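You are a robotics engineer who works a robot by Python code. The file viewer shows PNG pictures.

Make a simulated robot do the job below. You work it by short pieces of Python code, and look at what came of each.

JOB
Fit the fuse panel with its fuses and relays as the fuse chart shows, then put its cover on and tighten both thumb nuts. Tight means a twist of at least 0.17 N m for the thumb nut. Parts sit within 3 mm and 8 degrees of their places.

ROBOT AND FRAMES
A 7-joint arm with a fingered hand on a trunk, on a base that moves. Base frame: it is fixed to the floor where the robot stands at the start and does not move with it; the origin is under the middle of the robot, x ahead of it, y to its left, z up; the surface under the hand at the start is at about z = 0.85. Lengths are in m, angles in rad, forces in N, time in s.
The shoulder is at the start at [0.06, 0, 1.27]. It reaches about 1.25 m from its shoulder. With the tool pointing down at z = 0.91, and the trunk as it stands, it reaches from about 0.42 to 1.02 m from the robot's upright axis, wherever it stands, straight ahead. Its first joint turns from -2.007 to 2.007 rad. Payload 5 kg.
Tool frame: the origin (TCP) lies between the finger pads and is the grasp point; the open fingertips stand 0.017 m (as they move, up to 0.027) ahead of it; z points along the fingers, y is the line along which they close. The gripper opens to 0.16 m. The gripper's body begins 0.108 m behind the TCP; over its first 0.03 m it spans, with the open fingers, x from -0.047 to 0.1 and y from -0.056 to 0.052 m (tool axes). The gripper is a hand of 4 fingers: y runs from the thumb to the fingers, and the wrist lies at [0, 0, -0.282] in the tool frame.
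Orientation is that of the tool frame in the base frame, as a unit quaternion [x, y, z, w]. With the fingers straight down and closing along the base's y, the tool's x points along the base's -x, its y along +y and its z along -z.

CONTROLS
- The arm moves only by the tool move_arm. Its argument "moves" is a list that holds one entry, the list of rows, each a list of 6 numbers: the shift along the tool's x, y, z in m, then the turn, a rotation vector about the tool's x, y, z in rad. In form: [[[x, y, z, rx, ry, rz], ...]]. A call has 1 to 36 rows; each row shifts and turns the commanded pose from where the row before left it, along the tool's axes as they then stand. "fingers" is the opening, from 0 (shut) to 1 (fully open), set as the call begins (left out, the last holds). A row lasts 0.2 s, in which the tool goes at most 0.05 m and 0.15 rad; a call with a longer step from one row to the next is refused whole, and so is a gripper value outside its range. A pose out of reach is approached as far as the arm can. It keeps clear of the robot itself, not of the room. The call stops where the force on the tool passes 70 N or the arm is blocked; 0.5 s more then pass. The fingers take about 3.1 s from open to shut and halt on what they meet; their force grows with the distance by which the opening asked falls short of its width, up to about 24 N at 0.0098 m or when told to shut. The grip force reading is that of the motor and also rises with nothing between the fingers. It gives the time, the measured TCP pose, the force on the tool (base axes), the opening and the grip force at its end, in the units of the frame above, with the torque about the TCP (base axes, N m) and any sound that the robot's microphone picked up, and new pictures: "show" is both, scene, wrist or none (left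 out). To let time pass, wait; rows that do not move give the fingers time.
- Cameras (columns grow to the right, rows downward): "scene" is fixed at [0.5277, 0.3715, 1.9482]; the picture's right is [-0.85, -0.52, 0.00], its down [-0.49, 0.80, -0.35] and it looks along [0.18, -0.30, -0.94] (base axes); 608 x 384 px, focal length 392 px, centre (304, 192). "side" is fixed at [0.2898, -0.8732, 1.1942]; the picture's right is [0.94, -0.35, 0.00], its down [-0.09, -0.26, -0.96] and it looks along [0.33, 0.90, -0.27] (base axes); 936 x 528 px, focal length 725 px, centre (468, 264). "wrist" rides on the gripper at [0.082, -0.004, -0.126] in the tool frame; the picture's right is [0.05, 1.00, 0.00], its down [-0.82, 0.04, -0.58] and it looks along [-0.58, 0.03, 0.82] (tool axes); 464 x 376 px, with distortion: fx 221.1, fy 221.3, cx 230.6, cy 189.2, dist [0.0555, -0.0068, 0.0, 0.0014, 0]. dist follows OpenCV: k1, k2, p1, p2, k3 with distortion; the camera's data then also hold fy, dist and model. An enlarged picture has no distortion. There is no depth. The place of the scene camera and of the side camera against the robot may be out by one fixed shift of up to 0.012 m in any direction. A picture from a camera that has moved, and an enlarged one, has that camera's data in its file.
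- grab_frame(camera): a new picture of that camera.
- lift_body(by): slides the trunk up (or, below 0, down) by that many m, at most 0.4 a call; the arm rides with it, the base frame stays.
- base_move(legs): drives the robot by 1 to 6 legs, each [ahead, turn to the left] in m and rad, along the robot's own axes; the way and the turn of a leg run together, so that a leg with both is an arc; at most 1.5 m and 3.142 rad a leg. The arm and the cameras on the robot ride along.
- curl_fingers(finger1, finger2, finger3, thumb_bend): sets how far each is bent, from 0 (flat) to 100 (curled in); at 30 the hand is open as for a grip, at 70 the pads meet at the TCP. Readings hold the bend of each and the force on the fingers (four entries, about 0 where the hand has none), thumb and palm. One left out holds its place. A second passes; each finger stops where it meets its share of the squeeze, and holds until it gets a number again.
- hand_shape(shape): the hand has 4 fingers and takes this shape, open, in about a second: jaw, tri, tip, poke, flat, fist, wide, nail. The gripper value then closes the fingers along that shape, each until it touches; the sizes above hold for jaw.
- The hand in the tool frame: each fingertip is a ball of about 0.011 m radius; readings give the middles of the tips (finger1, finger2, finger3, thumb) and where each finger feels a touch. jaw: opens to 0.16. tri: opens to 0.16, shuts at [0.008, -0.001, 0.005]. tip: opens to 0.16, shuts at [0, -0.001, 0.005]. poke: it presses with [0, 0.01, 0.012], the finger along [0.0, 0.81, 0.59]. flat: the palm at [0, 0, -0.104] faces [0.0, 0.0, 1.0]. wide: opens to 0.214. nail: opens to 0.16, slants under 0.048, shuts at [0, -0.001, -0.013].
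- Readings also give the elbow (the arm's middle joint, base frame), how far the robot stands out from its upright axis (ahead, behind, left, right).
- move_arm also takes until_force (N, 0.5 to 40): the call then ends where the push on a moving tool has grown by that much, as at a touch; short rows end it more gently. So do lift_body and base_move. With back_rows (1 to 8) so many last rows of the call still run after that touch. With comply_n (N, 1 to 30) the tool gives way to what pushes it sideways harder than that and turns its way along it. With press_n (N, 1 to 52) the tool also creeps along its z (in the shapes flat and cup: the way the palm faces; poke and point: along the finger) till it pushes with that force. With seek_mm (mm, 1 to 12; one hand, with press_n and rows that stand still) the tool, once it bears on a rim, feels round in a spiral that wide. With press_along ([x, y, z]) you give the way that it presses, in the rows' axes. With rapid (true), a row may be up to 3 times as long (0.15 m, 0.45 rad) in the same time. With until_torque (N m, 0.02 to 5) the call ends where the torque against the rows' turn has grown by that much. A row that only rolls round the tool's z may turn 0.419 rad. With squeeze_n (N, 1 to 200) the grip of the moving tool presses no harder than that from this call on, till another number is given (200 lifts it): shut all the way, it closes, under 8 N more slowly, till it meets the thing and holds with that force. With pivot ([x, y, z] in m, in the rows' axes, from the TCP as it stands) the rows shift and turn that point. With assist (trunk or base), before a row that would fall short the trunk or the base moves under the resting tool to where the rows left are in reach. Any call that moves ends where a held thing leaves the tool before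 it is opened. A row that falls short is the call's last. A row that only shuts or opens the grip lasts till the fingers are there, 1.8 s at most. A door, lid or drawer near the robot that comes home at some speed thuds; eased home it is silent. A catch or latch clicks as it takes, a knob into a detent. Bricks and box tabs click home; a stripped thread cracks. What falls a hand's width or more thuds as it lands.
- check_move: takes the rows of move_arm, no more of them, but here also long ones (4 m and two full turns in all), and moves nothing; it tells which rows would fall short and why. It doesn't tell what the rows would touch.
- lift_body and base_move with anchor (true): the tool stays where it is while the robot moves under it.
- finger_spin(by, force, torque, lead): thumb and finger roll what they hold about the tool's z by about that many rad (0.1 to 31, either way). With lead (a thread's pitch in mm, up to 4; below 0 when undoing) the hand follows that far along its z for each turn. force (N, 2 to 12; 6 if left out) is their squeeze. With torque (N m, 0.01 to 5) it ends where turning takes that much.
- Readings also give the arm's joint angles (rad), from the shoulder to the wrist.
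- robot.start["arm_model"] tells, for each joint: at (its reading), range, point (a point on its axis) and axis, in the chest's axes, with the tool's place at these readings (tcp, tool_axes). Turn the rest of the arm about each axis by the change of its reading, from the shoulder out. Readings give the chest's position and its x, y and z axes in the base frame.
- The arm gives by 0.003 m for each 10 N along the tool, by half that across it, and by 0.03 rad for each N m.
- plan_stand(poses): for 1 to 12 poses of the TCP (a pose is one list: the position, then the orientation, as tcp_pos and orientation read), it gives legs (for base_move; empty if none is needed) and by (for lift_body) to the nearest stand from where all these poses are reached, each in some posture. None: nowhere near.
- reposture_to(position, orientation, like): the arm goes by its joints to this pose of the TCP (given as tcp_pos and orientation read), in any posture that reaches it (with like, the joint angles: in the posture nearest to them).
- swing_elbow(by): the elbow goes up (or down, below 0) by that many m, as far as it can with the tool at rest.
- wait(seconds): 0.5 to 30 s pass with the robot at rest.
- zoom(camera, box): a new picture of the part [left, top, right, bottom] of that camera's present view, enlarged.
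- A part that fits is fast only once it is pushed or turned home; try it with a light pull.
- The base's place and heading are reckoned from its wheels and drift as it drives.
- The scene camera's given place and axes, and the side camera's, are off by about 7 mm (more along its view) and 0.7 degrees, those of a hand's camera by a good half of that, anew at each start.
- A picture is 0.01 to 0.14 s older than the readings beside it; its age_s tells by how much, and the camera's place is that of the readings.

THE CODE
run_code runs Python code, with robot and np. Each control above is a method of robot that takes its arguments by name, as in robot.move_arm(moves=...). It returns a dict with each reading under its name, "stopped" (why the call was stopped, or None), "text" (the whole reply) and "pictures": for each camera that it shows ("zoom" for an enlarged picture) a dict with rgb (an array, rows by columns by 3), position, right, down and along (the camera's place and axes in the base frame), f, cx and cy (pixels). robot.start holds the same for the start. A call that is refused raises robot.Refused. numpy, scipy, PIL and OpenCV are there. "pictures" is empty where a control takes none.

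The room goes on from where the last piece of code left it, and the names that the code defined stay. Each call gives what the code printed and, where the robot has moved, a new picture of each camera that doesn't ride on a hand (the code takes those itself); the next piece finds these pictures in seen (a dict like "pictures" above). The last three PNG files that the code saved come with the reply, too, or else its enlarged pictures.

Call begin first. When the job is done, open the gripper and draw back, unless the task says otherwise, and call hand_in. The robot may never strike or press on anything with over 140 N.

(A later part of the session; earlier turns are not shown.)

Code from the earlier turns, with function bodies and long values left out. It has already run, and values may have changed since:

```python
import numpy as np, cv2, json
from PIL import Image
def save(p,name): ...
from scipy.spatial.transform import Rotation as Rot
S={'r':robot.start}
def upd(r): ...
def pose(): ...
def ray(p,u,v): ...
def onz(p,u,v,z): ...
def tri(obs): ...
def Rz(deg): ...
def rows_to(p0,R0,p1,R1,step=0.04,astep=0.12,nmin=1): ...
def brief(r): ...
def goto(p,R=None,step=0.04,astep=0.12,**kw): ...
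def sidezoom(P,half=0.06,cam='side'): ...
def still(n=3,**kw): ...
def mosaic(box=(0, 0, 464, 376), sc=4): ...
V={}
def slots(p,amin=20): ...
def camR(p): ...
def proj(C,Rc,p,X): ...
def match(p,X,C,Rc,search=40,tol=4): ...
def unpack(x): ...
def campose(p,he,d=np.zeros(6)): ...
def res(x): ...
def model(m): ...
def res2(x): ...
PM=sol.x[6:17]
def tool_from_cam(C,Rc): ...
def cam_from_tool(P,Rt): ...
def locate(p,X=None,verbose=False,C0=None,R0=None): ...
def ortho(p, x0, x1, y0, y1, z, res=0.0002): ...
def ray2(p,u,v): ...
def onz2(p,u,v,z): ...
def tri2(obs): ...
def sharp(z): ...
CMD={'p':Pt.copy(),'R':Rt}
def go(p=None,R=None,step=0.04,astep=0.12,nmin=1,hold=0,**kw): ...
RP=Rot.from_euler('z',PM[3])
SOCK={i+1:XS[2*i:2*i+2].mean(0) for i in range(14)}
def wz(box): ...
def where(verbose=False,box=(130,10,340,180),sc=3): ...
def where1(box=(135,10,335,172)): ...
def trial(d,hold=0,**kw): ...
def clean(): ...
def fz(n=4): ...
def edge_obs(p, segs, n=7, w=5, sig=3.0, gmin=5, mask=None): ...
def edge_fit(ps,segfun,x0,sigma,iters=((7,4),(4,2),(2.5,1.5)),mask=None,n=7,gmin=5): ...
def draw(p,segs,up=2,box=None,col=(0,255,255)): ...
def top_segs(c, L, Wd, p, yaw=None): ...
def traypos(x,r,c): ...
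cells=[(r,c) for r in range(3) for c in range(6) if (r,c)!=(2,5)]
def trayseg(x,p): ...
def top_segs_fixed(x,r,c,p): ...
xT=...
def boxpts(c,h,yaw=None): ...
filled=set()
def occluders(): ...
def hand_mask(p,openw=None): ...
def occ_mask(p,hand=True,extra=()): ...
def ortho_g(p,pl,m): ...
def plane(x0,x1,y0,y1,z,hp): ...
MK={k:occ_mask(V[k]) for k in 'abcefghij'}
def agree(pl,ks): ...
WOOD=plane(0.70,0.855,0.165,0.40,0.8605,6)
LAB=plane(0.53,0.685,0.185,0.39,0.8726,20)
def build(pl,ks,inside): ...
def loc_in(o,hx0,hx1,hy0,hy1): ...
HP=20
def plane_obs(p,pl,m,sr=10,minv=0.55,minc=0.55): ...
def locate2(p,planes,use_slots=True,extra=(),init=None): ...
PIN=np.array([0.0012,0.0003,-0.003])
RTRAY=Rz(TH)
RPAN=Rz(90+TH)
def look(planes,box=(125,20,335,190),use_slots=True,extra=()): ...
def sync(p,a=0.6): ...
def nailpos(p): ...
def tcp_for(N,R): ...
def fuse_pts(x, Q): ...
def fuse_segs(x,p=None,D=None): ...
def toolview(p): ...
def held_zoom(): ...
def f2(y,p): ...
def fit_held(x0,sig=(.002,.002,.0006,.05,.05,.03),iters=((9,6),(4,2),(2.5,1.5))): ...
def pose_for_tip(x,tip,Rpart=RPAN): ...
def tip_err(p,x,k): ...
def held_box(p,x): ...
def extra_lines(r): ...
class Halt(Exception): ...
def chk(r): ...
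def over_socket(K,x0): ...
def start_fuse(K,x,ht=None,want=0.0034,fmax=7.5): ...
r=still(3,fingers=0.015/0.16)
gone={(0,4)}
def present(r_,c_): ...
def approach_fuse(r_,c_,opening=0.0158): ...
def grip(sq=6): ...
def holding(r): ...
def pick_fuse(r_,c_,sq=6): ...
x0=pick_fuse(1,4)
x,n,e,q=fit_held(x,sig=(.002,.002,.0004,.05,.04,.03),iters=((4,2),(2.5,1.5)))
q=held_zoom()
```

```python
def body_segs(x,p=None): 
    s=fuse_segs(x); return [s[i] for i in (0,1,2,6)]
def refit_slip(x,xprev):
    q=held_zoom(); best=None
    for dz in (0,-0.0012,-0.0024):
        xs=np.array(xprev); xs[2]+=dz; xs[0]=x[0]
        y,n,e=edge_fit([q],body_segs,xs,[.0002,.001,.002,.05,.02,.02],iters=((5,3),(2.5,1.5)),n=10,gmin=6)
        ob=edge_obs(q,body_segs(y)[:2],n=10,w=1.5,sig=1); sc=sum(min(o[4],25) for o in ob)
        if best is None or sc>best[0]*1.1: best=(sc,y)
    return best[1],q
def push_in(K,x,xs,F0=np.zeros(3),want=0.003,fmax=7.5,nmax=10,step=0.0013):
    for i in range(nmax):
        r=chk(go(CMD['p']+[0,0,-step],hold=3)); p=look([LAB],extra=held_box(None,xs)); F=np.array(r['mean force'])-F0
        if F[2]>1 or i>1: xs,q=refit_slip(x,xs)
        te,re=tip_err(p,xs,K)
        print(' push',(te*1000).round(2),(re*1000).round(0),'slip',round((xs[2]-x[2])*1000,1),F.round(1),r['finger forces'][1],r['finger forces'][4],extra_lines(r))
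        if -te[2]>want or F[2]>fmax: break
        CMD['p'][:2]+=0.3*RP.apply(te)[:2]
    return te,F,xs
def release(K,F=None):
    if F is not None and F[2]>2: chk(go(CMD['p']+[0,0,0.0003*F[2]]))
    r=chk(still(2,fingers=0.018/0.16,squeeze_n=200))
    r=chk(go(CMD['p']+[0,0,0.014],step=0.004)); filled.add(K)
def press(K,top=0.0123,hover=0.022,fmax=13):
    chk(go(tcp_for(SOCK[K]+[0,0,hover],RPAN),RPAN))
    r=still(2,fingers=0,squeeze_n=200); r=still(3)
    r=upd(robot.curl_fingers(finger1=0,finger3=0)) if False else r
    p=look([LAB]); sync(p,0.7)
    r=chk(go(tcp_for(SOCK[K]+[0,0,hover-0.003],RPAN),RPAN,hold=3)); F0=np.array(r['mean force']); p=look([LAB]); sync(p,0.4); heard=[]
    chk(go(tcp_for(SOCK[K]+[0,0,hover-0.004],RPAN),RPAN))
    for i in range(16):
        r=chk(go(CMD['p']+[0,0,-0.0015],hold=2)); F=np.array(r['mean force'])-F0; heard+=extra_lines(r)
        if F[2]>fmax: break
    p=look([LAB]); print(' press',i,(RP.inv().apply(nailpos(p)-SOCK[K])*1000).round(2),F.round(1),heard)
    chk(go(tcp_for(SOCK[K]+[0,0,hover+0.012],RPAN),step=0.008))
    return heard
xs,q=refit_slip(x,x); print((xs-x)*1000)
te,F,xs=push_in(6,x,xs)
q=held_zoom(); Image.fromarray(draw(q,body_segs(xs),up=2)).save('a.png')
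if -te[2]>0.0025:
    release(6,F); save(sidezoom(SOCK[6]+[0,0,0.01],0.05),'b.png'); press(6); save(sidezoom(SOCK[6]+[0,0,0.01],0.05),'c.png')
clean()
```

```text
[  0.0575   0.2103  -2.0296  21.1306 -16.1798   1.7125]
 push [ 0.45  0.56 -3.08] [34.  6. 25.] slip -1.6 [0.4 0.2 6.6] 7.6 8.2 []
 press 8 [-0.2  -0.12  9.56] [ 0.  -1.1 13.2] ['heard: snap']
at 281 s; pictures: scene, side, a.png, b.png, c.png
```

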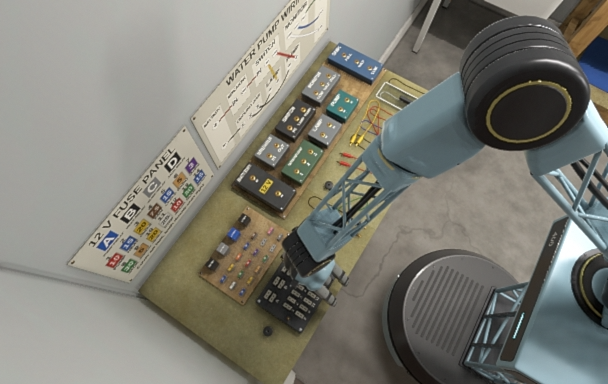

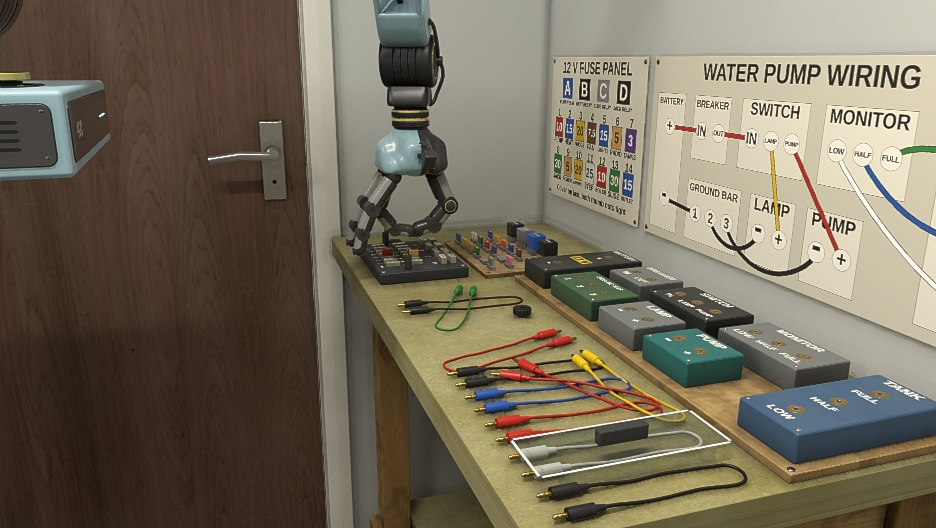

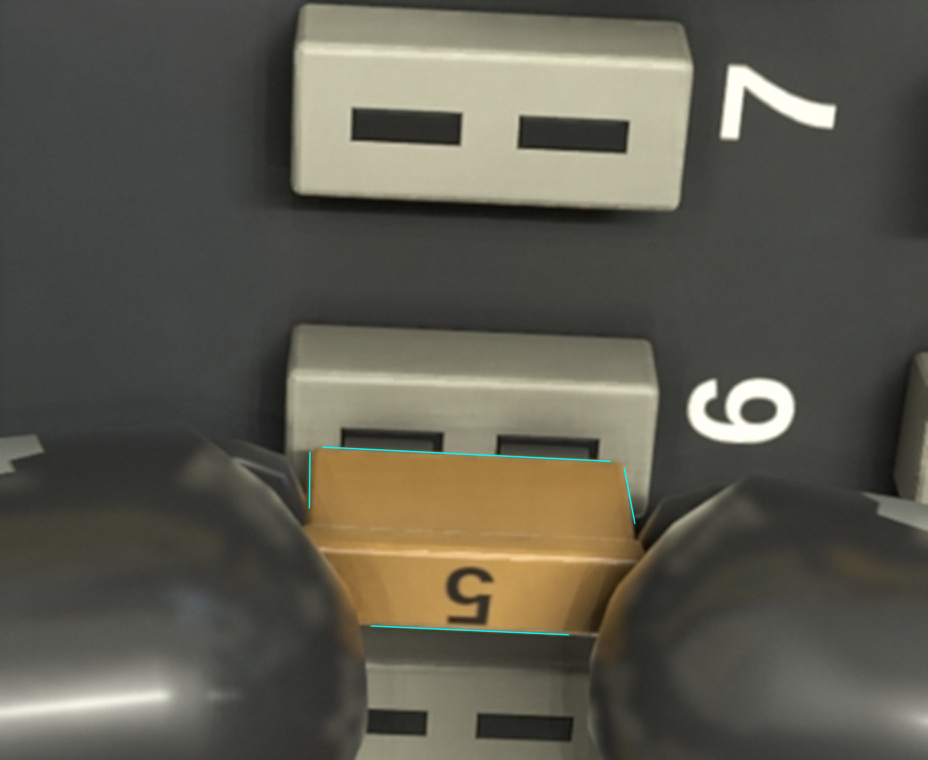

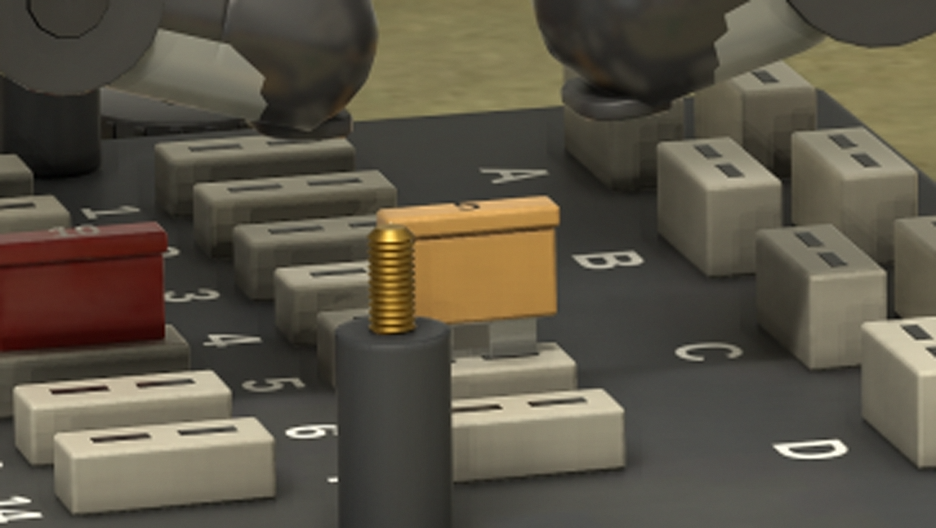

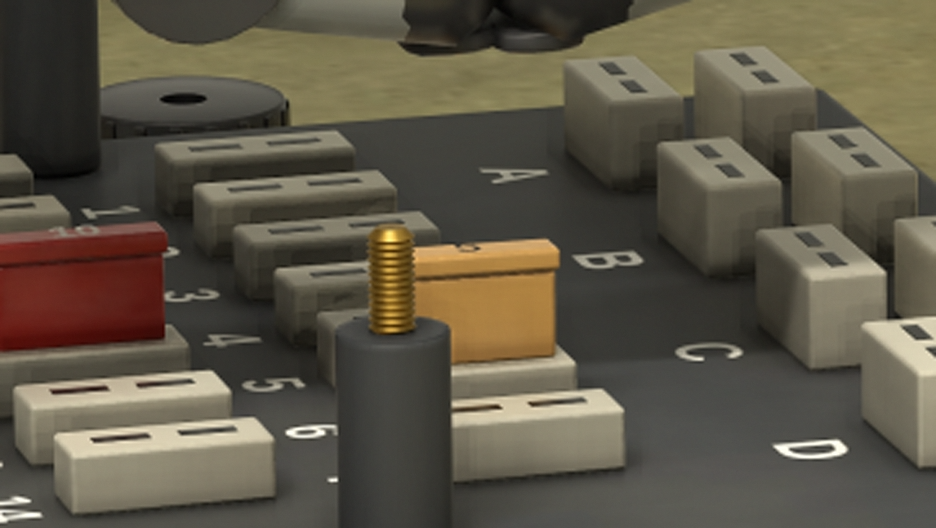

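```python
def align(K,x,tol=0.0007):
    for i,h in enumerate((0.005,0.0018,0.0018,0.0018,0.0018,0.0018,0.0018)):
        if i>1: go(*pose_for_tip(x,SOCK[K]+[0,0,0.0038]))
        chk(go(*pose_for_tip(x,SOCK[K]+[0,0,h]),step=0.005,hold=3)); p=look([LAB],extra=held_box(None,x)); te,re=tip_err(p,x,K)
        print(' align',p['info'],(te*1000).round(2),(re*1000).round(1))
        if i==0: F0=np.array(S['r']['mean force'])
        if p['info'][0]+p['info'][1]<6: raise Halt('poor fix')
        ok=i>0 and np.abs(te[:2]).max()<tol
        sync(p,0.6 if i==0 else 0.45)
        if ok: break
    else: raise Halt('align')
    chk(go(*pose_for_tip(x,SOCK[K]+[0,0,0.0005]),step=0.002))
    return F0
LOG={}
def place_fuse(K,x0):
    x,n,e,q=over_socket(K,x0)
    x,n,e,q=fit_held(x,sig=(.002,.002,.0003,.05,.04,.03),iters=((4,2),(2.5,1.5)))
    LOG[K]=dict(x=x,held=draw(q,fuse_segs(x),up=1,box=(100,130,380,340)))
    if n<35 or e>0.35 or np.abs(x[3:]-x0[3:]).max()>0.12: raise Halt('held fit %s %s %s'%(x,n,e))
    F0=align(K,x)
    te,F,xs=push_in(K,x,x.copy(),F0,want=0.0028,fmax=6.5,nmax=12)
    q=held_zoom(); LOG[K].update(xs=xs,F=F,inn=draw(q,body_segs(xs),up=1,box=(100,130,380,340)))
    if -te[2]<0.0018 or np.abs(te[:2]).max()>0.0013: raise Halt('not in')
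    release(K,F); heard=press(K)
    z=sidezoom(SOCK[K]+[0,0,0.008],0.05); LOG[K]['side']=cv2.resize(np.asarray(z['rgb']),(372,210),interpolation=cv2.INTER_AREA)
    if not any('snap' in h for h in heard): raise Halt('no snap')
def sheet(Ks,name='a.png'):
    rows=[]
    for K in Ks:
        if K in LOG: rows.append(np.hstack([LOG[K].get('held',np.zeros((210,280,3),np.uint8)),LOG[K].get('inn',np.zeros((210,280,3),np.uint8)),LOG[K].get('side',np.zeros((210,372,3),np.uint8))]))
    clean()
    if rows: Image.fromarray(np.vstack(rows)).save(name)
def run(jobs):
    try:
        for cell,K in jobs:
            print('==',cell,K); S['x0']=x0=pick_fuse(*cell); place_fuse(K,x0)
    except Halt as ex: print('HALT',ex)
    finally: sheet([k for _,k in jobs])
run([((1,3),7)])
```

```text
== (1, 3) 7
 hover (101, 0, 0.069) [-0.81  1.36 12.15] 0.0159
 near (89, 0, 0.06) [-0.39  0.62  2.49]
 down [-0.57 -1.65 -1.33] 0.0 [0.0, 0.1, 0.0, 0.0, 0.0, 0.0]
 down [-0.31 -1.24 -2.84] 0.3 [0.1, 0.0, 0.0, 0.1, 0.1, 0.1]
 down [-0.39 -1.25 -2.85] 0.5 [0.0, 0.1, 0.0, 0.0, 0.0, 0.0]
 down [ 0.89 -0.43 -3.48] 1.0 [0.0, 0.5, 0.0, 0.1, 0.1, 0.1]
 grip [(291.3, 6.2, [8.0, 72.0, 8.0, 58.0], 0.0116)] -> [0.0, 6.3, 0.1, 0.0, 5.4, 0.0] [5.0, 72.0, 5.0, 58.0] [0.0002, 0.0165, -0.0123] [0.0001, -0.0183, -0.0131]
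 lifted [ 2.   0.6 -5.8 49.7  0.6  0.6] [  0.4  -0.4  -0.8 -31.6  21.5  -2.1] [0.0, 4.7, 0.1, 0.0, 5.1, 0.0]
 held (3, 8, 0.022) [ 2.03  0.59 -5.77] [ 2.79  0.22 -6.81 15.34  1.7   4.23] 51 0.237
 align (2, 4, 0.031) [ 0.17 -1.44  3.73] [ 3.4 -2.  -0.2]
 align (2, 4, 0.043) [-0.21 -0.43  1.65] [ 3.9 -1.6  0.1]
 push [-1.22 -0.2  -0.01] [-67.  -7. -38.] slip 0.3 [-0.5  0.2  2.8] 6.1 7.0 []
 push [-1.39  0.81  0.5 ] [-78. -20. -25.] slip -0.6 [0.4 0.8 4. ] 8.1 7.0 []
 push [-0.53  0.31 -1.81] [-69.  15. -11.] slip -0.0 [0.2 0.7 5.3] 7.3 5.1 []
 push [-0.16 -0.64 -0.61] [-45.  47.  14.] slip -1.9 [0.  0.9 7.7] 8.2 7.2 []
HALT not in
at 307 s; pictures: scene, side, a.png
```

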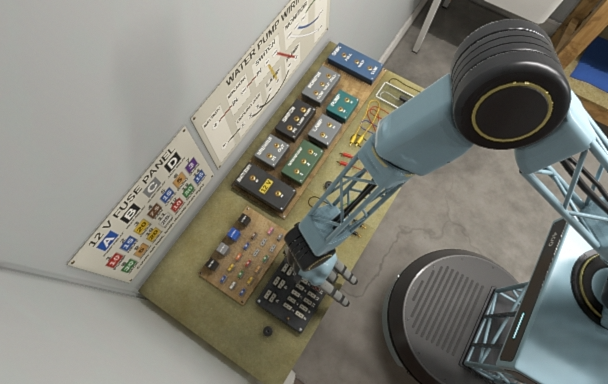

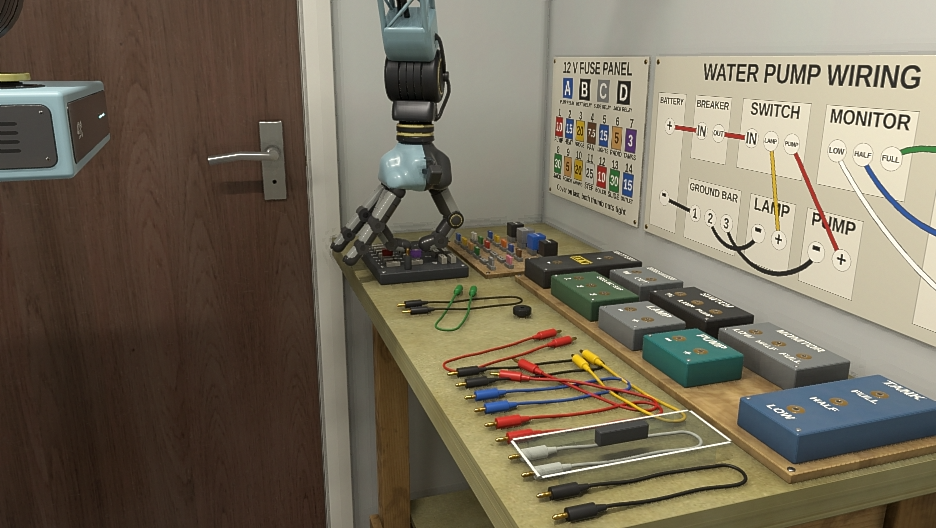

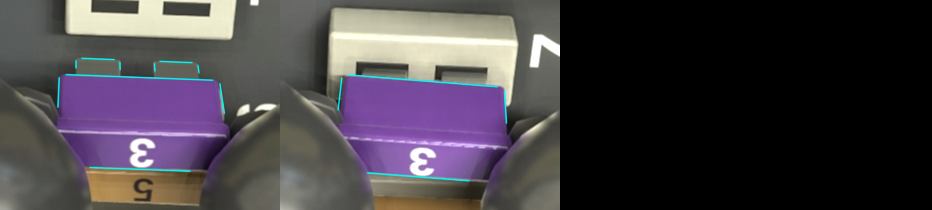

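```python
print(LOG[7]['x']*1000,LOG[7]['xs']*1000)
p=look([LAB]); print(p['info'],(RP.inv().apply(nailpos(p)-SOCK[7])*1000).round(2),(RP.inv().apply(CMD['p']+CMD['R'].apply(PIN)-SOCK[7])*1000).round(2))
q=held_zoom(); Image.fromarray(draw(q,body_segs(LOG[7]['xs']),up=2)).save('a.png'); save(sidezoom(SOCK[7]+[0,0,0.01],0.05),'b.png'); save(p,'c.png'); clean()
```

```text
[ 2.9121  0.2135 -6.9968 15.0046  0.7334  4.7032] [  3.1505   0.0193  -8.9114 -26.0865  43.187   28.1423]
(0, 0, None) [-0.23  2.15 12.48] [-1.1   1.99 10.41]
at 307 s; pictures: a.png, b.png, c.png
```

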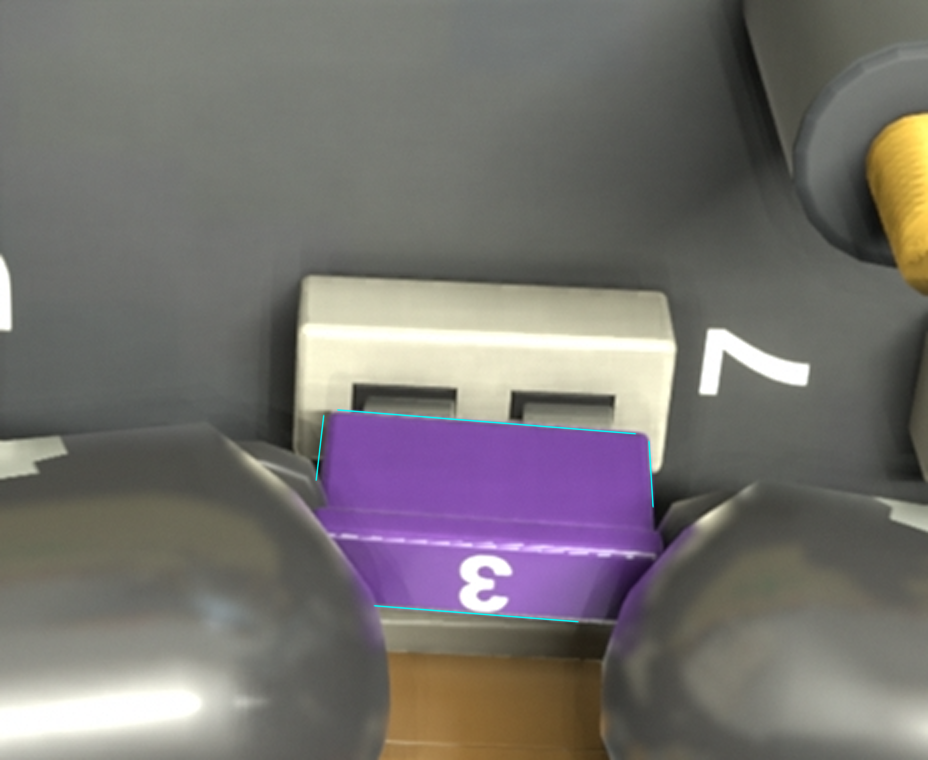

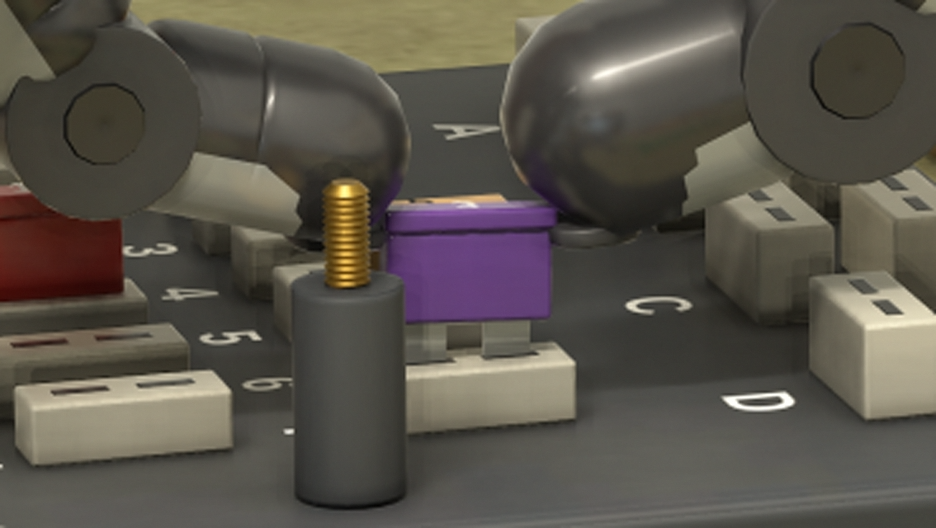

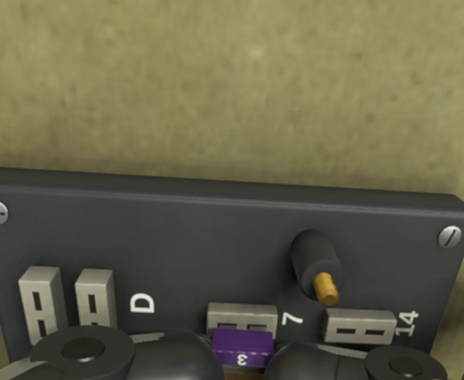

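```python
def tab_in(P): return (P[:,0]>0.53)&(P[:,0]<0.68)&(P[:,1]>0.125)&(P[:,1]<0.175)
print([(z,round(agree(plane(0.54,0.67,0.135,0.172,z,10),'abgh'),3)) for z in (0.8515,0.852,0.8525,0.853,0.8535)])
release(7,np.array([0,0,7.7]))
save(sidezoom(SOCK[7]+[0,0,0.01],0.05),'b.png')
chk(go(tcp_for(SOCK[7]+[0,0,0.05],RPAN),RPAN,hold=2))
p=mosaic(box=(60,10,400,190),sc=4); p['ft']=S['r']['fingertips']; print(locate2(p,[LAB])); sync(p,1.0); V['k']=p; MK['k']=occ_mask(p); save(p,'a.png'); clean()
```

```text
[(0.8515, np.float32(0.857)), (0.852, np.float32(0.944)), (0.8525, np.float32(0.961)), (0.853, np.float32(0.906)), (0.8535, np.float32(0.792))]
(3, 9, 0.037)
at 311 s; pictures: scene, side, b.png, a.png
```

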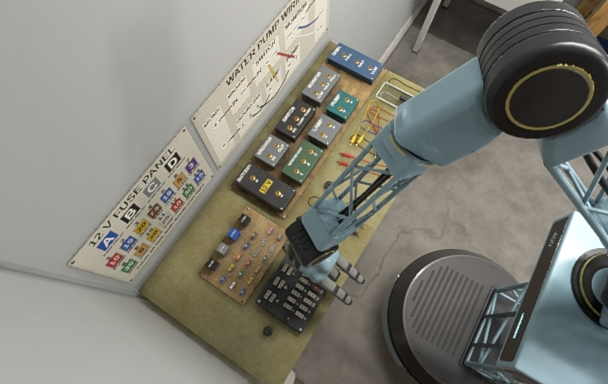

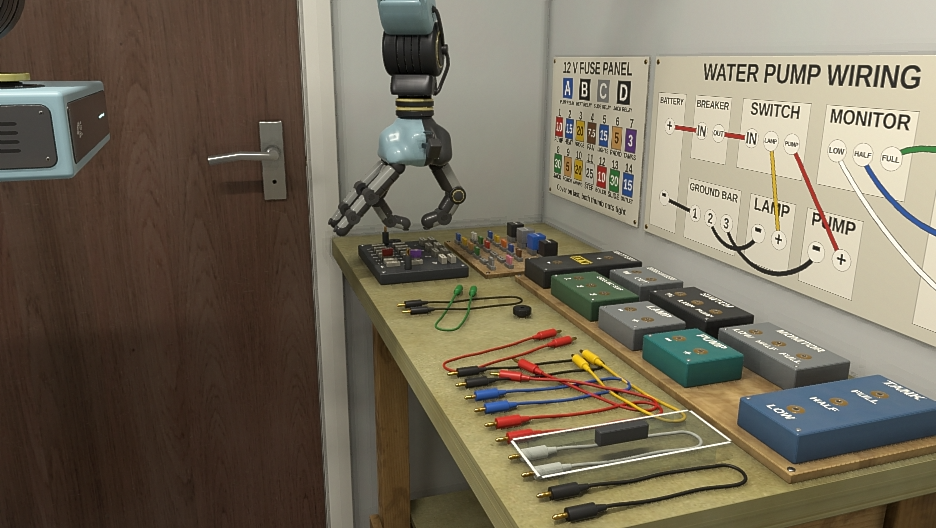

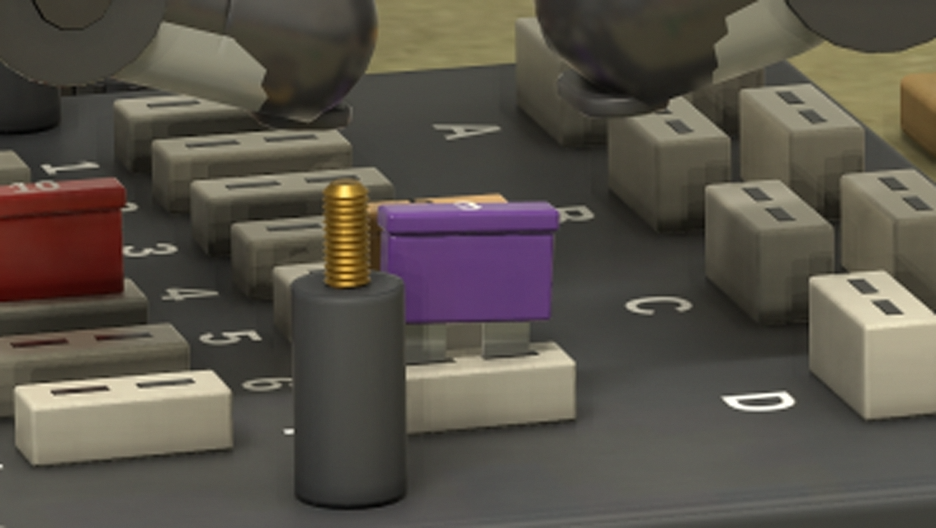

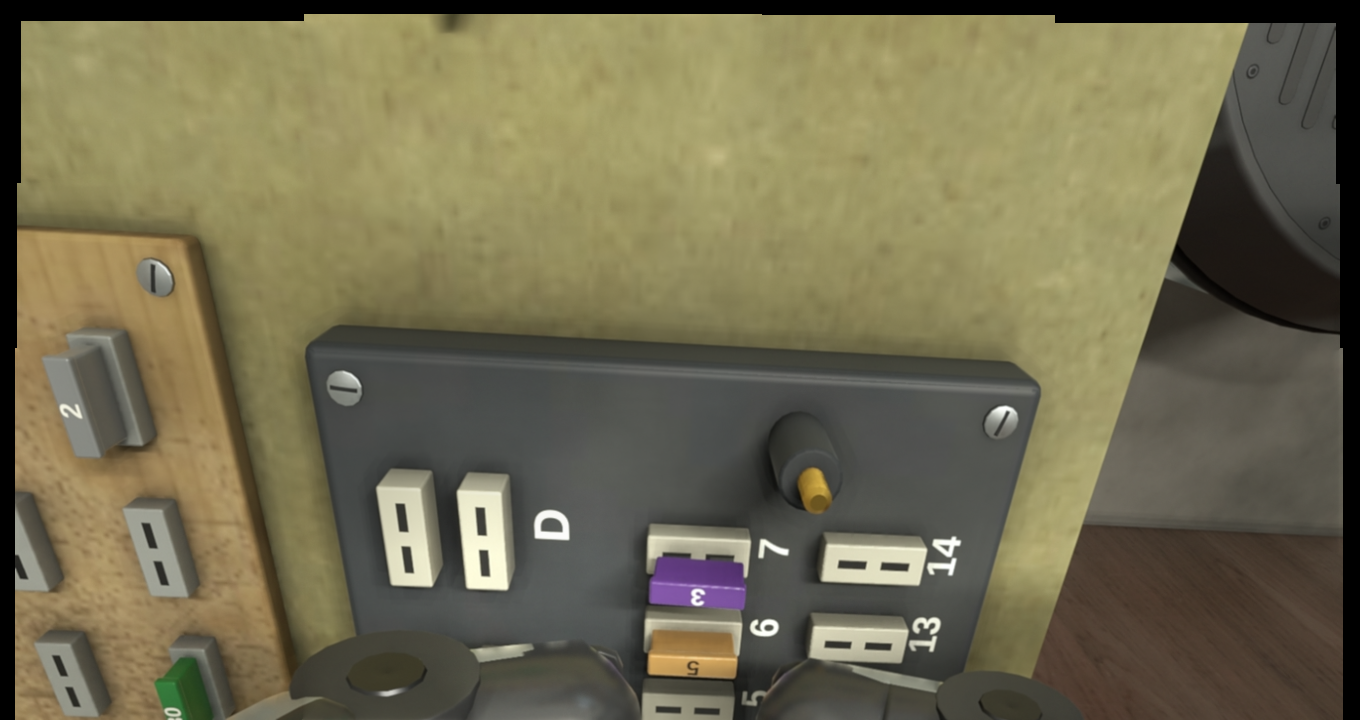

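```python
TAB=plane(0.515,0.70,0.09,0.19,0.8523,10)
def tab_in(P):
    q=RP.inv().apply(P-PM[:3]); return (P[:,0]>0.522)&(P[:,0]<0.695)&(q[:,1]<-0.108)&(P[:,1]>0.125)
build(TAB,'gk',tab_in)
TAB['pat']=[(i,j) for i in range(HP+24,TAB['shape'][0]-HP-24,40) for j in range(HP+24,TAB['shape'][1]-HP-24,40) if TAB['v'][i-HP:i+HP,j-HP:j+HP].mean()>0.95]
print(len(TAB['pat']))
def look(planes,box=(125,20,335,190),use_slots=True,extra=()):
    if planes[0] is LAB and CMD['p'][1]<0.26 and len(planes)==1: planes=[LAB,TAB]
    p=wz(box); p['ft']=S['r']['fingertips']; locate2(p,planes,use_slots=use_slots,extra=extra); return p
p=look([LAB]); print(p['info'],(p['P']-V['k']['P'])*1000)
print(press(7)); save(sidezoom(SOCK[7]+[0,0,0.01],0.05),'b.png')
def over_socket(K,x0):
    chk(go(tcp_for(SOCK[K]+[0,0,0.065],RPAN),RPAN,step=0.03,astep=0.13))
    chk(go(tcp_for(SOCK[K]+[0,0,0.031],RPAN),RPAN,step=0.015,hold=2))
    p=look([LAB],extra=held_box(None,x0)); sync(p,0.8)
    x,n,e,q=fit_held(x0,sig=(.002,.002,.0001,.05,.03,.03)); print(' held',p['info'],(x0*1000).round(2),(x*1000).round(2),n,round(e,3))
    return x,n,e,q
def refit_slip(x,xprev):
    q=held_zoom(); best=None
    for dz in (0,-0.0012,-0.0024):
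        xs=np.array(xprev); xs[2]+=dz; xs[0]=x[0]; xs[4:6]=x[4:6]
        y,n,e=edge_fit([q],body_segs,xs,[.00005,.001,.003,.08,.01,.005],iters=((5,3),(2.5,1.5)),n=10,gmin=6)
        ob=edge_obs(q,body_segs(y)[:2],n=10,w=1.5,sig=1); sc=sum(min(o[4],25) for o in ob)
        if best is None or sc>best[0]*1.1: best=(sc,y)
    return best[1],q
def place_fuse(K,x0):
    x,n,e,q=over_socket(K,x0)
    x[2]=x0[2]; x,n,e,q=fit_held(x,sig=(.002,.002,.0001,.05,.02,.03),iters=((4,2),(2.5,1.5)))
    LOG[K]=dict(x=x,held=draw(q,fuse_segs(x),up=1,box=(100,130,380,340)))
    if n<35 or e>0.45 or np.abs(x[3:]-x0[3:]).max()>0.12: raise Halt('held fit %s %s %s'%(x,n,e))
    F0=align(K,x)
    te,F,xs=push_in(K,x,x.copy(),F0,want=0.0028,fmax=6.5,nmax=12)
    q=held_zoom(); LOG[K].update(xs=xs,F=F,inn=draw(q,body_segs(xs),up=1,box=(100,130,380,340)))
    if -te[2]<0.0016 or np.abs(te[:2]).max()>0.0015: raise Halt('not in')
    finish(K,F)
def finish(K,F):
    release(K,F); heard=press(K)
    z=sidezoom(SOCK[K]+[0,0,0.008],0.05); LOG[K]['side']=cv2.resize(np.asarray(z['rgb']),(372,210),interpolation=cv2.INTER_AREA)
    if not any('snap' in h for h in heard): raise Halt('no snap')
run([((1,2),1)])
```

```text
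117
(89, 8, 0.044) [-0.1108  0.0135  0.125 ]
 press 8 [-1.4  -0.12  9.42] [-1.4  1.3 15.4] ['heard: snap']
['heard: snap']
== (1, 2) 1
 hover (98, 0, 0.063) [-2.4  -1.81 11.92] 0.0153
 near (93, 0, 0.076) [0.33 0.73 2.61]
 down [-0.31  0.57 -2.59] 0.5 [0.0, 0.0, 0.0, 0.0, 0.0, 0.1]
 down [-0.24  0.64 -2.6 ] 0.4 [0.0, 0.0, 0.1, 0.0, 0.0, 0.0]
 down [ 0.45  0.05 -3.83] 2.4 [0.0, 2.0, 0.0, 0.0, 0.0, 0.0]
 grip [(333.6, 4.9, [11.0, 72.0, 11.0, 58.0], 0.0115)] -> [0.0, 5.4, 0.0, 0.0, 4.7, 0.1] [3.0, 72.0, 7.0, 58.0] [0.0005, 0.0171, -0.0116] [-0.0001, -0.0184, -0.0137]
 lifted [ 1.6  0.3 -6.6 50.2 -0.8 -0.2] [  0.3  -0.6  -0.6 -23.3  31.6   0.5] [0.0, 5.3, 0.0, 0.1, 4.0, 0.0]
 held (12, 26, 0.046) [ 1.63  0.3  -6.65 50.21 -0.79 -0.24] [ 1.55 -0.25 -6.54 16.72 18.95  0.66] 52 0.136
 align (8, 23, 0.053) [1.43 0.46 4.75] [ 3.5  6.5 -3.1]
 align (8, 21, 0.053) [0.18 0.03 1.88] [-1.1 -1.  -3.2]
 push [-0.41  0.05  0.63] [-2. -0.  5.] slip 0.0 [ 0.5 -0.1  0.8] 4.9 4.0 []
 push [-0.38  0.27 -0.69] [ 1. -1.  8.] slip -0.1 [-0.1  0.1  2.8] 5.6 4.6 []
 push [-0.42  0.29 -0.86] [-3.  9.  7.] slip -0.2 [-0.6 -0.   3.7] 6.0 5.0 []
 push [-0.31  0.31 -1.26] [-1. 26.  8.] slip -0.4 [0.2 0.3 4.9] 5.9 6.0 []
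 push [-0.46  0.68 -2.31] [ -1. -13.   6.] slip -0.9 [-0.7  0.6  5.5] 6.4 3.7 []
 push [-0.65  0.25 -2.21] [-57.  15.   4.] slip -2.0 [-0.9  0.5  6.6] 6.4 5.8 []
 press 9 [-0.93  1.4   9.83] [-1.5 -2.2 15.1] ['heard: snap']
at 367 s; pictures: scene, side, b.png, a.png
```

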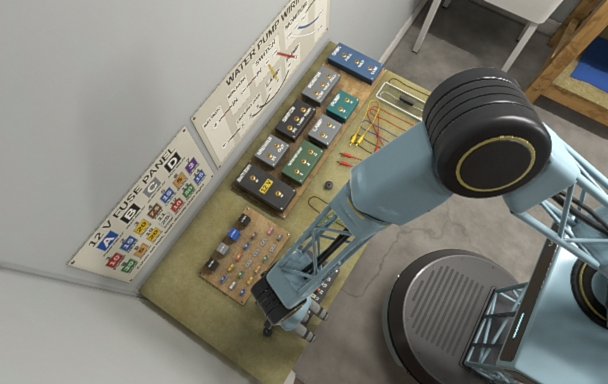

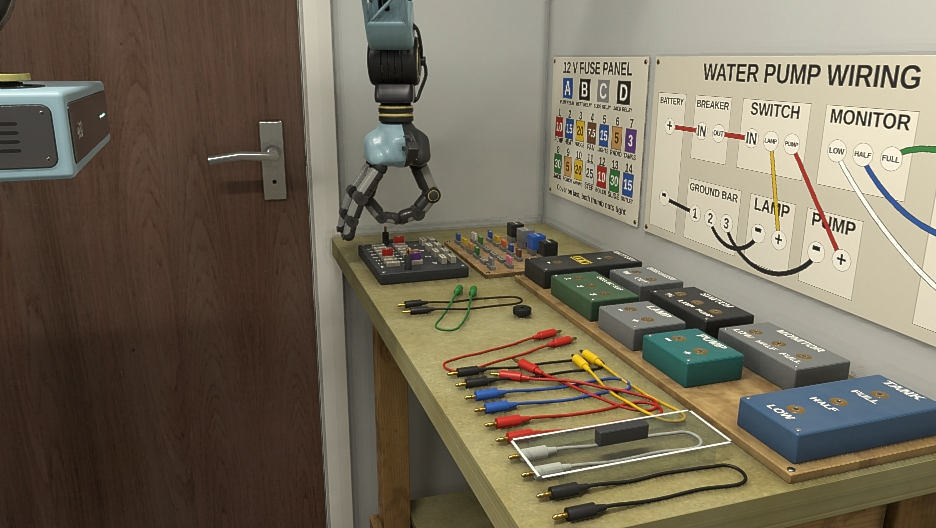

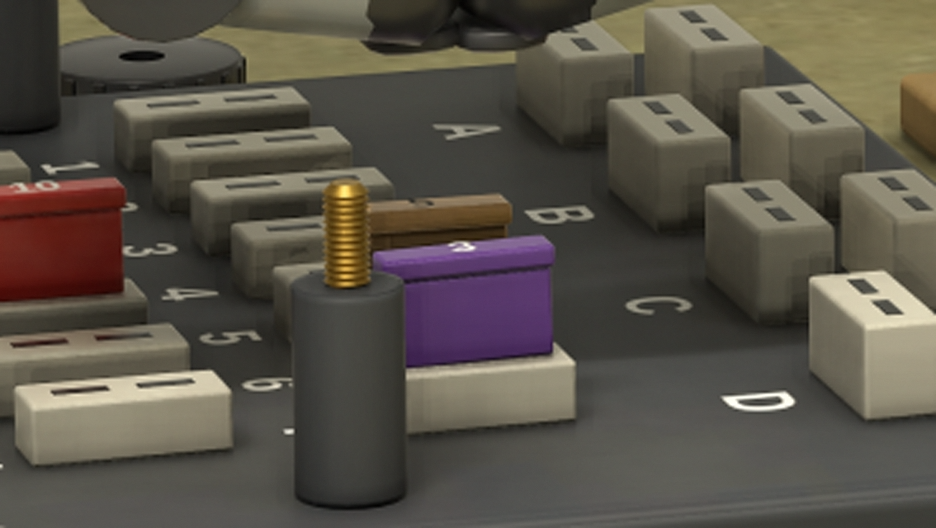

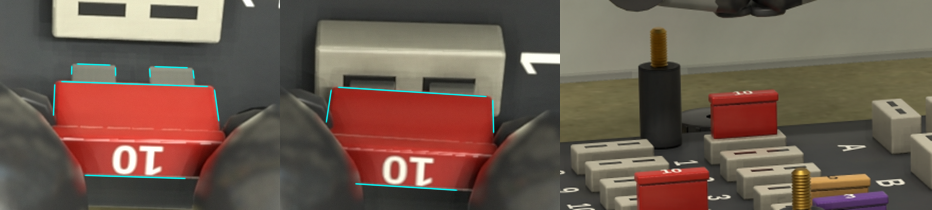

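```python
def place_fuse(K,x0):
    x,n,e,q=over_socket(K,x0)
    x[2]=x0[2]; x,n,e,q=fit_held(x,sig=(.002,.002,.0001,.05,.02,.03),iters=((4,2),(2.5,1.5)))
    LOG[K]=dict(x=x,held=draw(q,fuse_segs(x),up=1,box=(100,130,380,340)))
    if n<35 or e>0.45 or np.abs(x[3:]-x0[3:]).max()>0.12: raise Halt('held fit %s %s %s'%(x,n,e))
    F0=align(K,x)
    te,F,xs=push_in(K,x,x.copy(),F0,want=0.0024,fmax=6.0,nmax=12)
    q=held_zoom(); LOG[K].update(xs=xs,F=F,inn=draw(q,body_segs(xs),up=1,box=(100,130,380,340)))
    if -te[2]<0.0016 or np.abs(te[:2]).max()>0.0015: raise Halt('not in')
    finish(K,F)
run([((1,1),13),((1,0),11)])
save(sidezoom(traypos(xT,1,2),0.08),'b.png'); clean()
```

```text
== (1, 1) 13
 hover (80, 0, 0.071) [ 0.39  0.36 12.4 ] 0.015
 near (73, 0, 0.084) [-1.8   0.29  2.8 ]
 down [-0.78 -0.39 -1.52] -0.2 [0.0, 0.0, 0.0, 0.1, 0.0, 0.0]
 down [-0.56 -0.03 -3.05] 0.6 [0.0, 0.1, 0.1, 0.0, 0.0, 0.0]
 grip [(375.8, 5.8, [10.0, 72.0, 10.0, 58.0], 0.0114)] -> [0.1, 4.7, 0.1, 0.0, 4.5, 0.0] [7.0, 72.0, 7.0, 58.0] [0.0001, 0.0157, -0.012] [0.0002, -0.018, -0.0135]
 lifted [ 0.6  0.4 -6.  53.5  0.3 -1.9] [ -0.4  -0.2   0.7 -17.4  -9.1  -3.8] [0.0, 4.5, 0.1, 0.0, 4.5, 0.1]
 held (33, 4, 0.056) [ 0.6   0.45 -6.   53.51  0.33 -1.94] [ 0.38  0.09 -6.02 33.11 -8.78 -0.4 ] 50 0.216
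 align (28, 4, 0.052) [0.1  0.67 5.95] [ 5.  -3.1 -1. ]
 align (24, 0, 0.076) [0.48 1.28 1.55] [-1.5  2.3 -0.6]
 align (29, 0, 0.073) [-0.51 -0.46  1.21] [-2.5  1.6 -0.7]
 push [-0.14  0.34 -0.43] [ 13. -12.   2.] slip 0.0 [0.1 0.3 2.3] 5.0 5.2 []
 push [-0.09  0.3  -1.2 ] [12. -7.  5.] slip -0.1 [-0.   0.1  3.6] 6.2 5.7 []
 push [-0.15  0.3  -1.41] [  1. -29.   6.] slip -0.2 [-1.2  0.7  3.2] 6.9 5.5 []
 push [-0.17  0.25 -1.76] [-27. -12.   3.] slip -0.7 [-0.1  0.4  6. ] 8.0 5.3 []
 press 8 [0.29 0.03 9.65] [ 0.8 -0.1 13.2] ['heard: snap']
== (1, 0) 11
 hover (57, 0, 0.08) [ 0.29 -1.77 11.86] 0.016
 near (51, 0, 0.088) [-0.47  0.08  2.46]
 down [-0.51  0.51 -1.82] -0.1 [0.1, 0.0, 0.0, 0.0, 0.1, 0.1]
 down [-0.35  0.74 -2.16] -0.5 [0.0, 0.0, 0.1, 0.0, 0.0, 0.0]
 down [-0.21  0.96 -3.49] -0.0 [0.1, 0.0, 0.1, 0.0, 0.0, 0.0]
 grip [(417.8, 5.1, [9.0, 72.0, 11.0, 58.0], 0.011)] -> [0.1, 4.9, 0.1, 0.1, 4.3, 0.1] [7.0, 72.0, 7.0, 58.0] [-0.0001, 0.0158, -0.0121] [0.0005, -0.0191, -0.0138]
 lifted [ 0.9 -0.6 -6.  -0.7 -0.   5.9] [  0.3  -0.   -0.6 -34.7 -11.4 -11.9] [0.1, 5.3, 0.0, 0.0, 4.7, 0.0]
 held (10, 9, 0.037) [ 0.88 -0.55 -6.02 -0.66 -0.03  5.88] [  0.85  -0.45  -6.14 -23.41   4.13  -0.8 ] 52 0.172
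 align (8, 8, 0.039) [0.1  1.01 6.3 ] [-1.1  0.2  1.2]
 align (7, 6, 0.019) [-0.42 -0.85  2.03] [-0.2 -0.5  1.4]
 align (7, 6, 0.03) [-0.75  0.69  2.17] [0.2 1.1 1.3]
 align (7, 6, 0.029) [-0.34 -1.25  3.39] [0.1 0.2 1.3]
 align (7, 6, 0.029) [-0.92  0.32  1.94] [-0.3  0.2  1.3]
 align (7, 6, 0.032) [0.71 0.42 1.58] [-0.5  0.4  1.4]
 align (7, 8, 0.049) [0.02 0.13 1.16] [ 0.6  2.5 -7.6]
 push [-0.33  0.12 -0.2 ] [-21. -13.   5.] slip -0.1 [0.1 0.6 1.7] 6.0 6.7 []
 push [-0.32  0.12 -0.67] [-26.  -2.   4.] slip -0.2 [0.1 0.4 2.7] 5.8 6.4 []
 push [-0.23  0.11 -1.37] [-44. -17.   3.] slip -0.4 [-0.3  0.6  4.3] 6.9 7.3 []
 push [-0.2   0.12 -1.62] [-47.  -8.   3.] slip -0.5 [-0.4  0.3  5.8] 6.6 7.1 []
 push [-0.36  0.14 -2.34] [-95.  -1.  -2.] slip -1.0 [0.7 0.5 6.6] 4.5 8.1 []
 press 7 [ 0.22 -0.49 10.6 ] [-1.1  2.1 13.1] ['heard: snap']
at 456 s; pictures: scene, side, a.png, b.png
```

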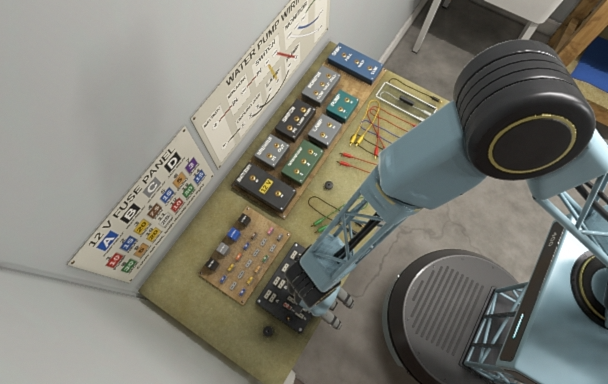

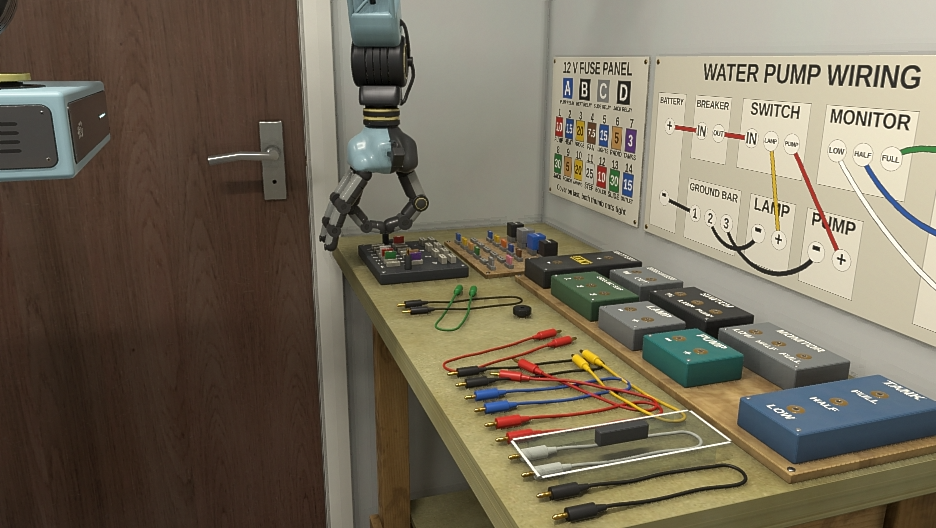

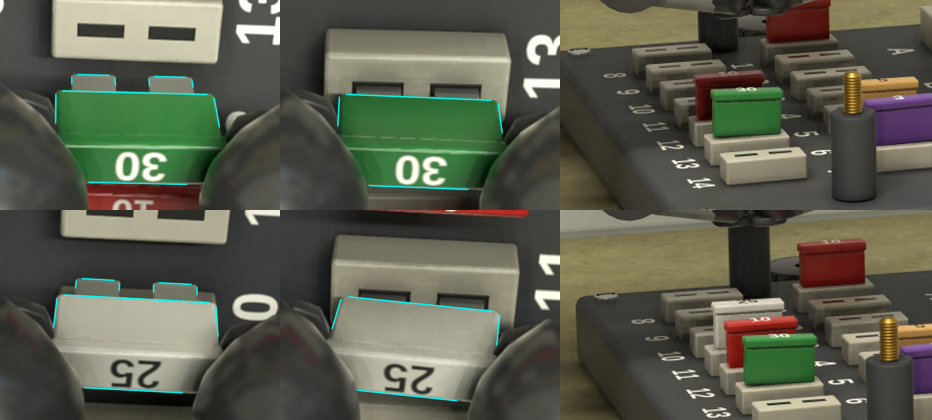

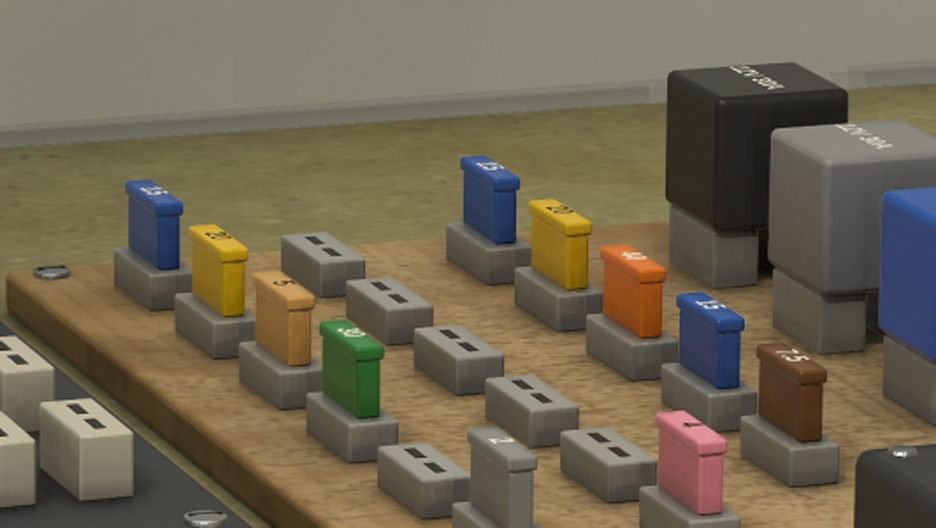

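```python
def push_in(K,x,xs,F0=np.zeros(3),want=0.003,fmax=7.5,nmax=10,step=0.0012):
    for i in range(nmax):
        r=chk(go(CMD['p']+[0,0,-step],hold=3)); p=look([LAB],extra=held_box(None,xs)); F=np.array(r['mean force'])-F0
        if F[2]>1 or i>1: xs,q=refit_slip(x,xs)
        te,re=tip_err(p,xs,K)
        print(' push',(te*1000).round(2),(re*1000).round(0),'slip',round((xs[2]-x[2])*1000,1),F.round(1),r['finger forces'][1],r['finger forces'][4],extra_lines(r))
        if -te[2]>want or F[2]>fmax+1 or (F[2]>fmax-1 and -te[2]>0.0016): break
        CMD['p'][:2]+=0.3*RP.apply(te)[:2]
    return te,F,xs
run([((0,3),8),((0,2),9)])
```

```text
== (0, 3) 8
 hover (32, 11, 0.051) [-0.82 -1.96 12.58] 0.0152
 near (25, 9, 0.053) [-0.13 -0.65  1.15]
 down [-0.03 -0.44 -1.9 ] -0.1 [0.0, 0.0, 0.0, 0.0, 0.0, 0.1]
 down [ 0.08 -0.14 -2.21] 0.4 [0.0, 0.0, 0.1, 0.0, 0.0, 0.0]
 down [ 0.17 -0.02 -3.21] 1.0 [0.0, 0.7, 0.0, 0.0, 0.0, 0.0]
 grip [(466.0, 6.0, [10.0, 72.0, 10.0, 58.0], 0.0119)] -> [0.0, 4.9, 0.0, 0.0, 4.5, 0.0] [7.0, 72.0, 11.0, 58.0] [0.0004, 0.0178, -0.012] [-0.0001, -0.0183, -0.0144]
 lifted [ 1.4  0.5 -6.2 52.3  0.1  0.4] [-0.  -0.4  0.4 45.5  5.9 19.8] [0.1, 3.7, 0.0, 0.1, 5.1, 0.0]
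 held (12, 12, 0.044) [ 1.37  0.47 -6.25 52.33  0.09  0.39] [  1.47   0.85  -6.2  193.02   1.81  49.82] 42 0.286
HALT held fit [ 0.0015  0.0009 -0.0062  0.2001  0.0016  0.0546] 42 0.2832689965937776
at 475 s; pictures: scene, side, a.png
```

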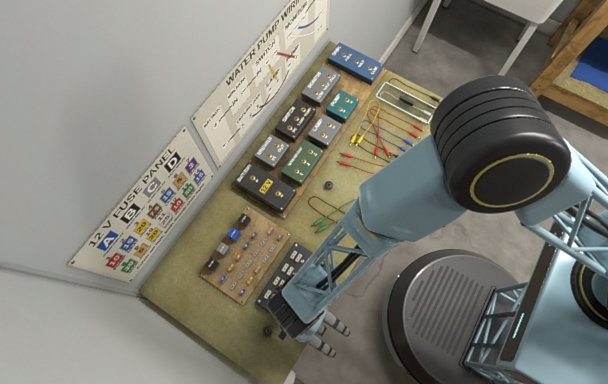

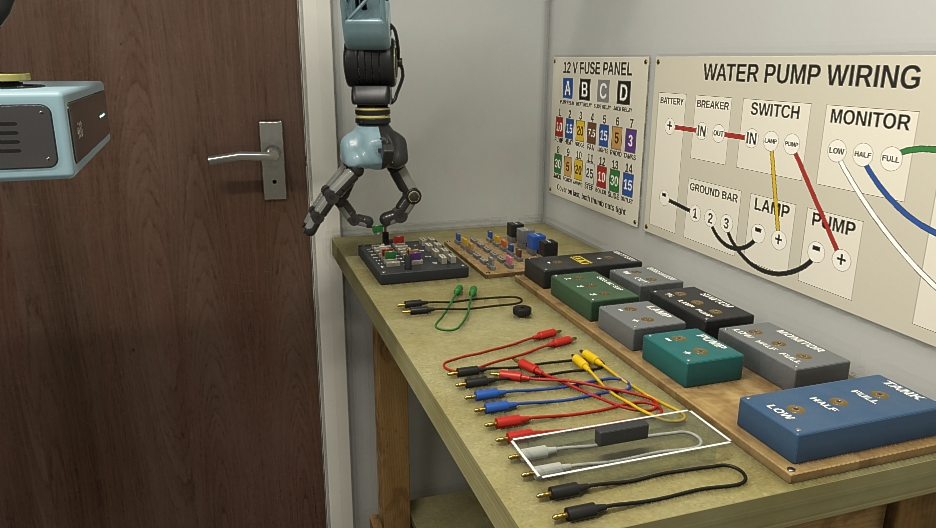

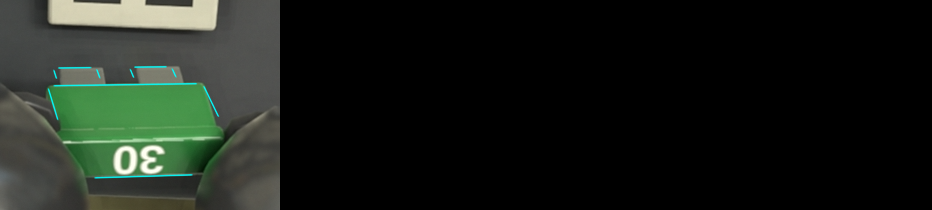

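```python
print(S['r']['finger forces'],S['r']['fingertips'])
best=None
for rx in (0.1,0.15,0.2):
    for y_ in (0,0.0008):
        xx=np.array([0.0014,y_,-0.0058,rx,0,0.0]); x,n,e,q=fit_held(xx,sig=(.002,.002,.0003,.08,.03,.03),iters=((6,4),(4,2),(2.5,1.5))); print(x*1000,n,e)
        if best is None or n/(e+0.1)>best[0]: best=(n/(e+0.1),x)
x=best[1]
Image.fromarray(draw(q,fuse_segs(x),up=2)).save('a.png'); save(sidezoom(SOCK[8]+[0,0,0.02],0.05),'b.png'); clean()
```

```text
[0.0, 3.7, 0.0, 0.0, 6.9, 0.0] [[0.0299, 0.1197, -0.0107], [0.0, 0.0158, -0.0127], [-0.0296, 0.1152, -0.0068], [-0.0001, -0.0183, -0.0144]]
[ 1.0718 -0.2051 -5.7667 97.4109  9.9543 -9.806 ] 49 0.1097276829067978
[  0.8843   0.4544  -5.4257 134.8787  10.5067  12.4418] 50 0.2301443212545961
[ 1.0278 -0.1876 -5.7027 98.3151 10.3943 -9.4377] 49 0.08481380048898618
[  0.8767   0.4519  -5.4141 134.8914  10.5909  12.5712] 50 0.22149225723329494
[  0.9735  -0.7937  -5.6913 100.5082  10.4116  -7.2666] 32 0.08671911316740354
[ 1.032  -0.1855 -5.7084 98.6424 10.323  -9.2564] 49 0.07999715609929317
at 475 s; pictures: a.png, b.png
```

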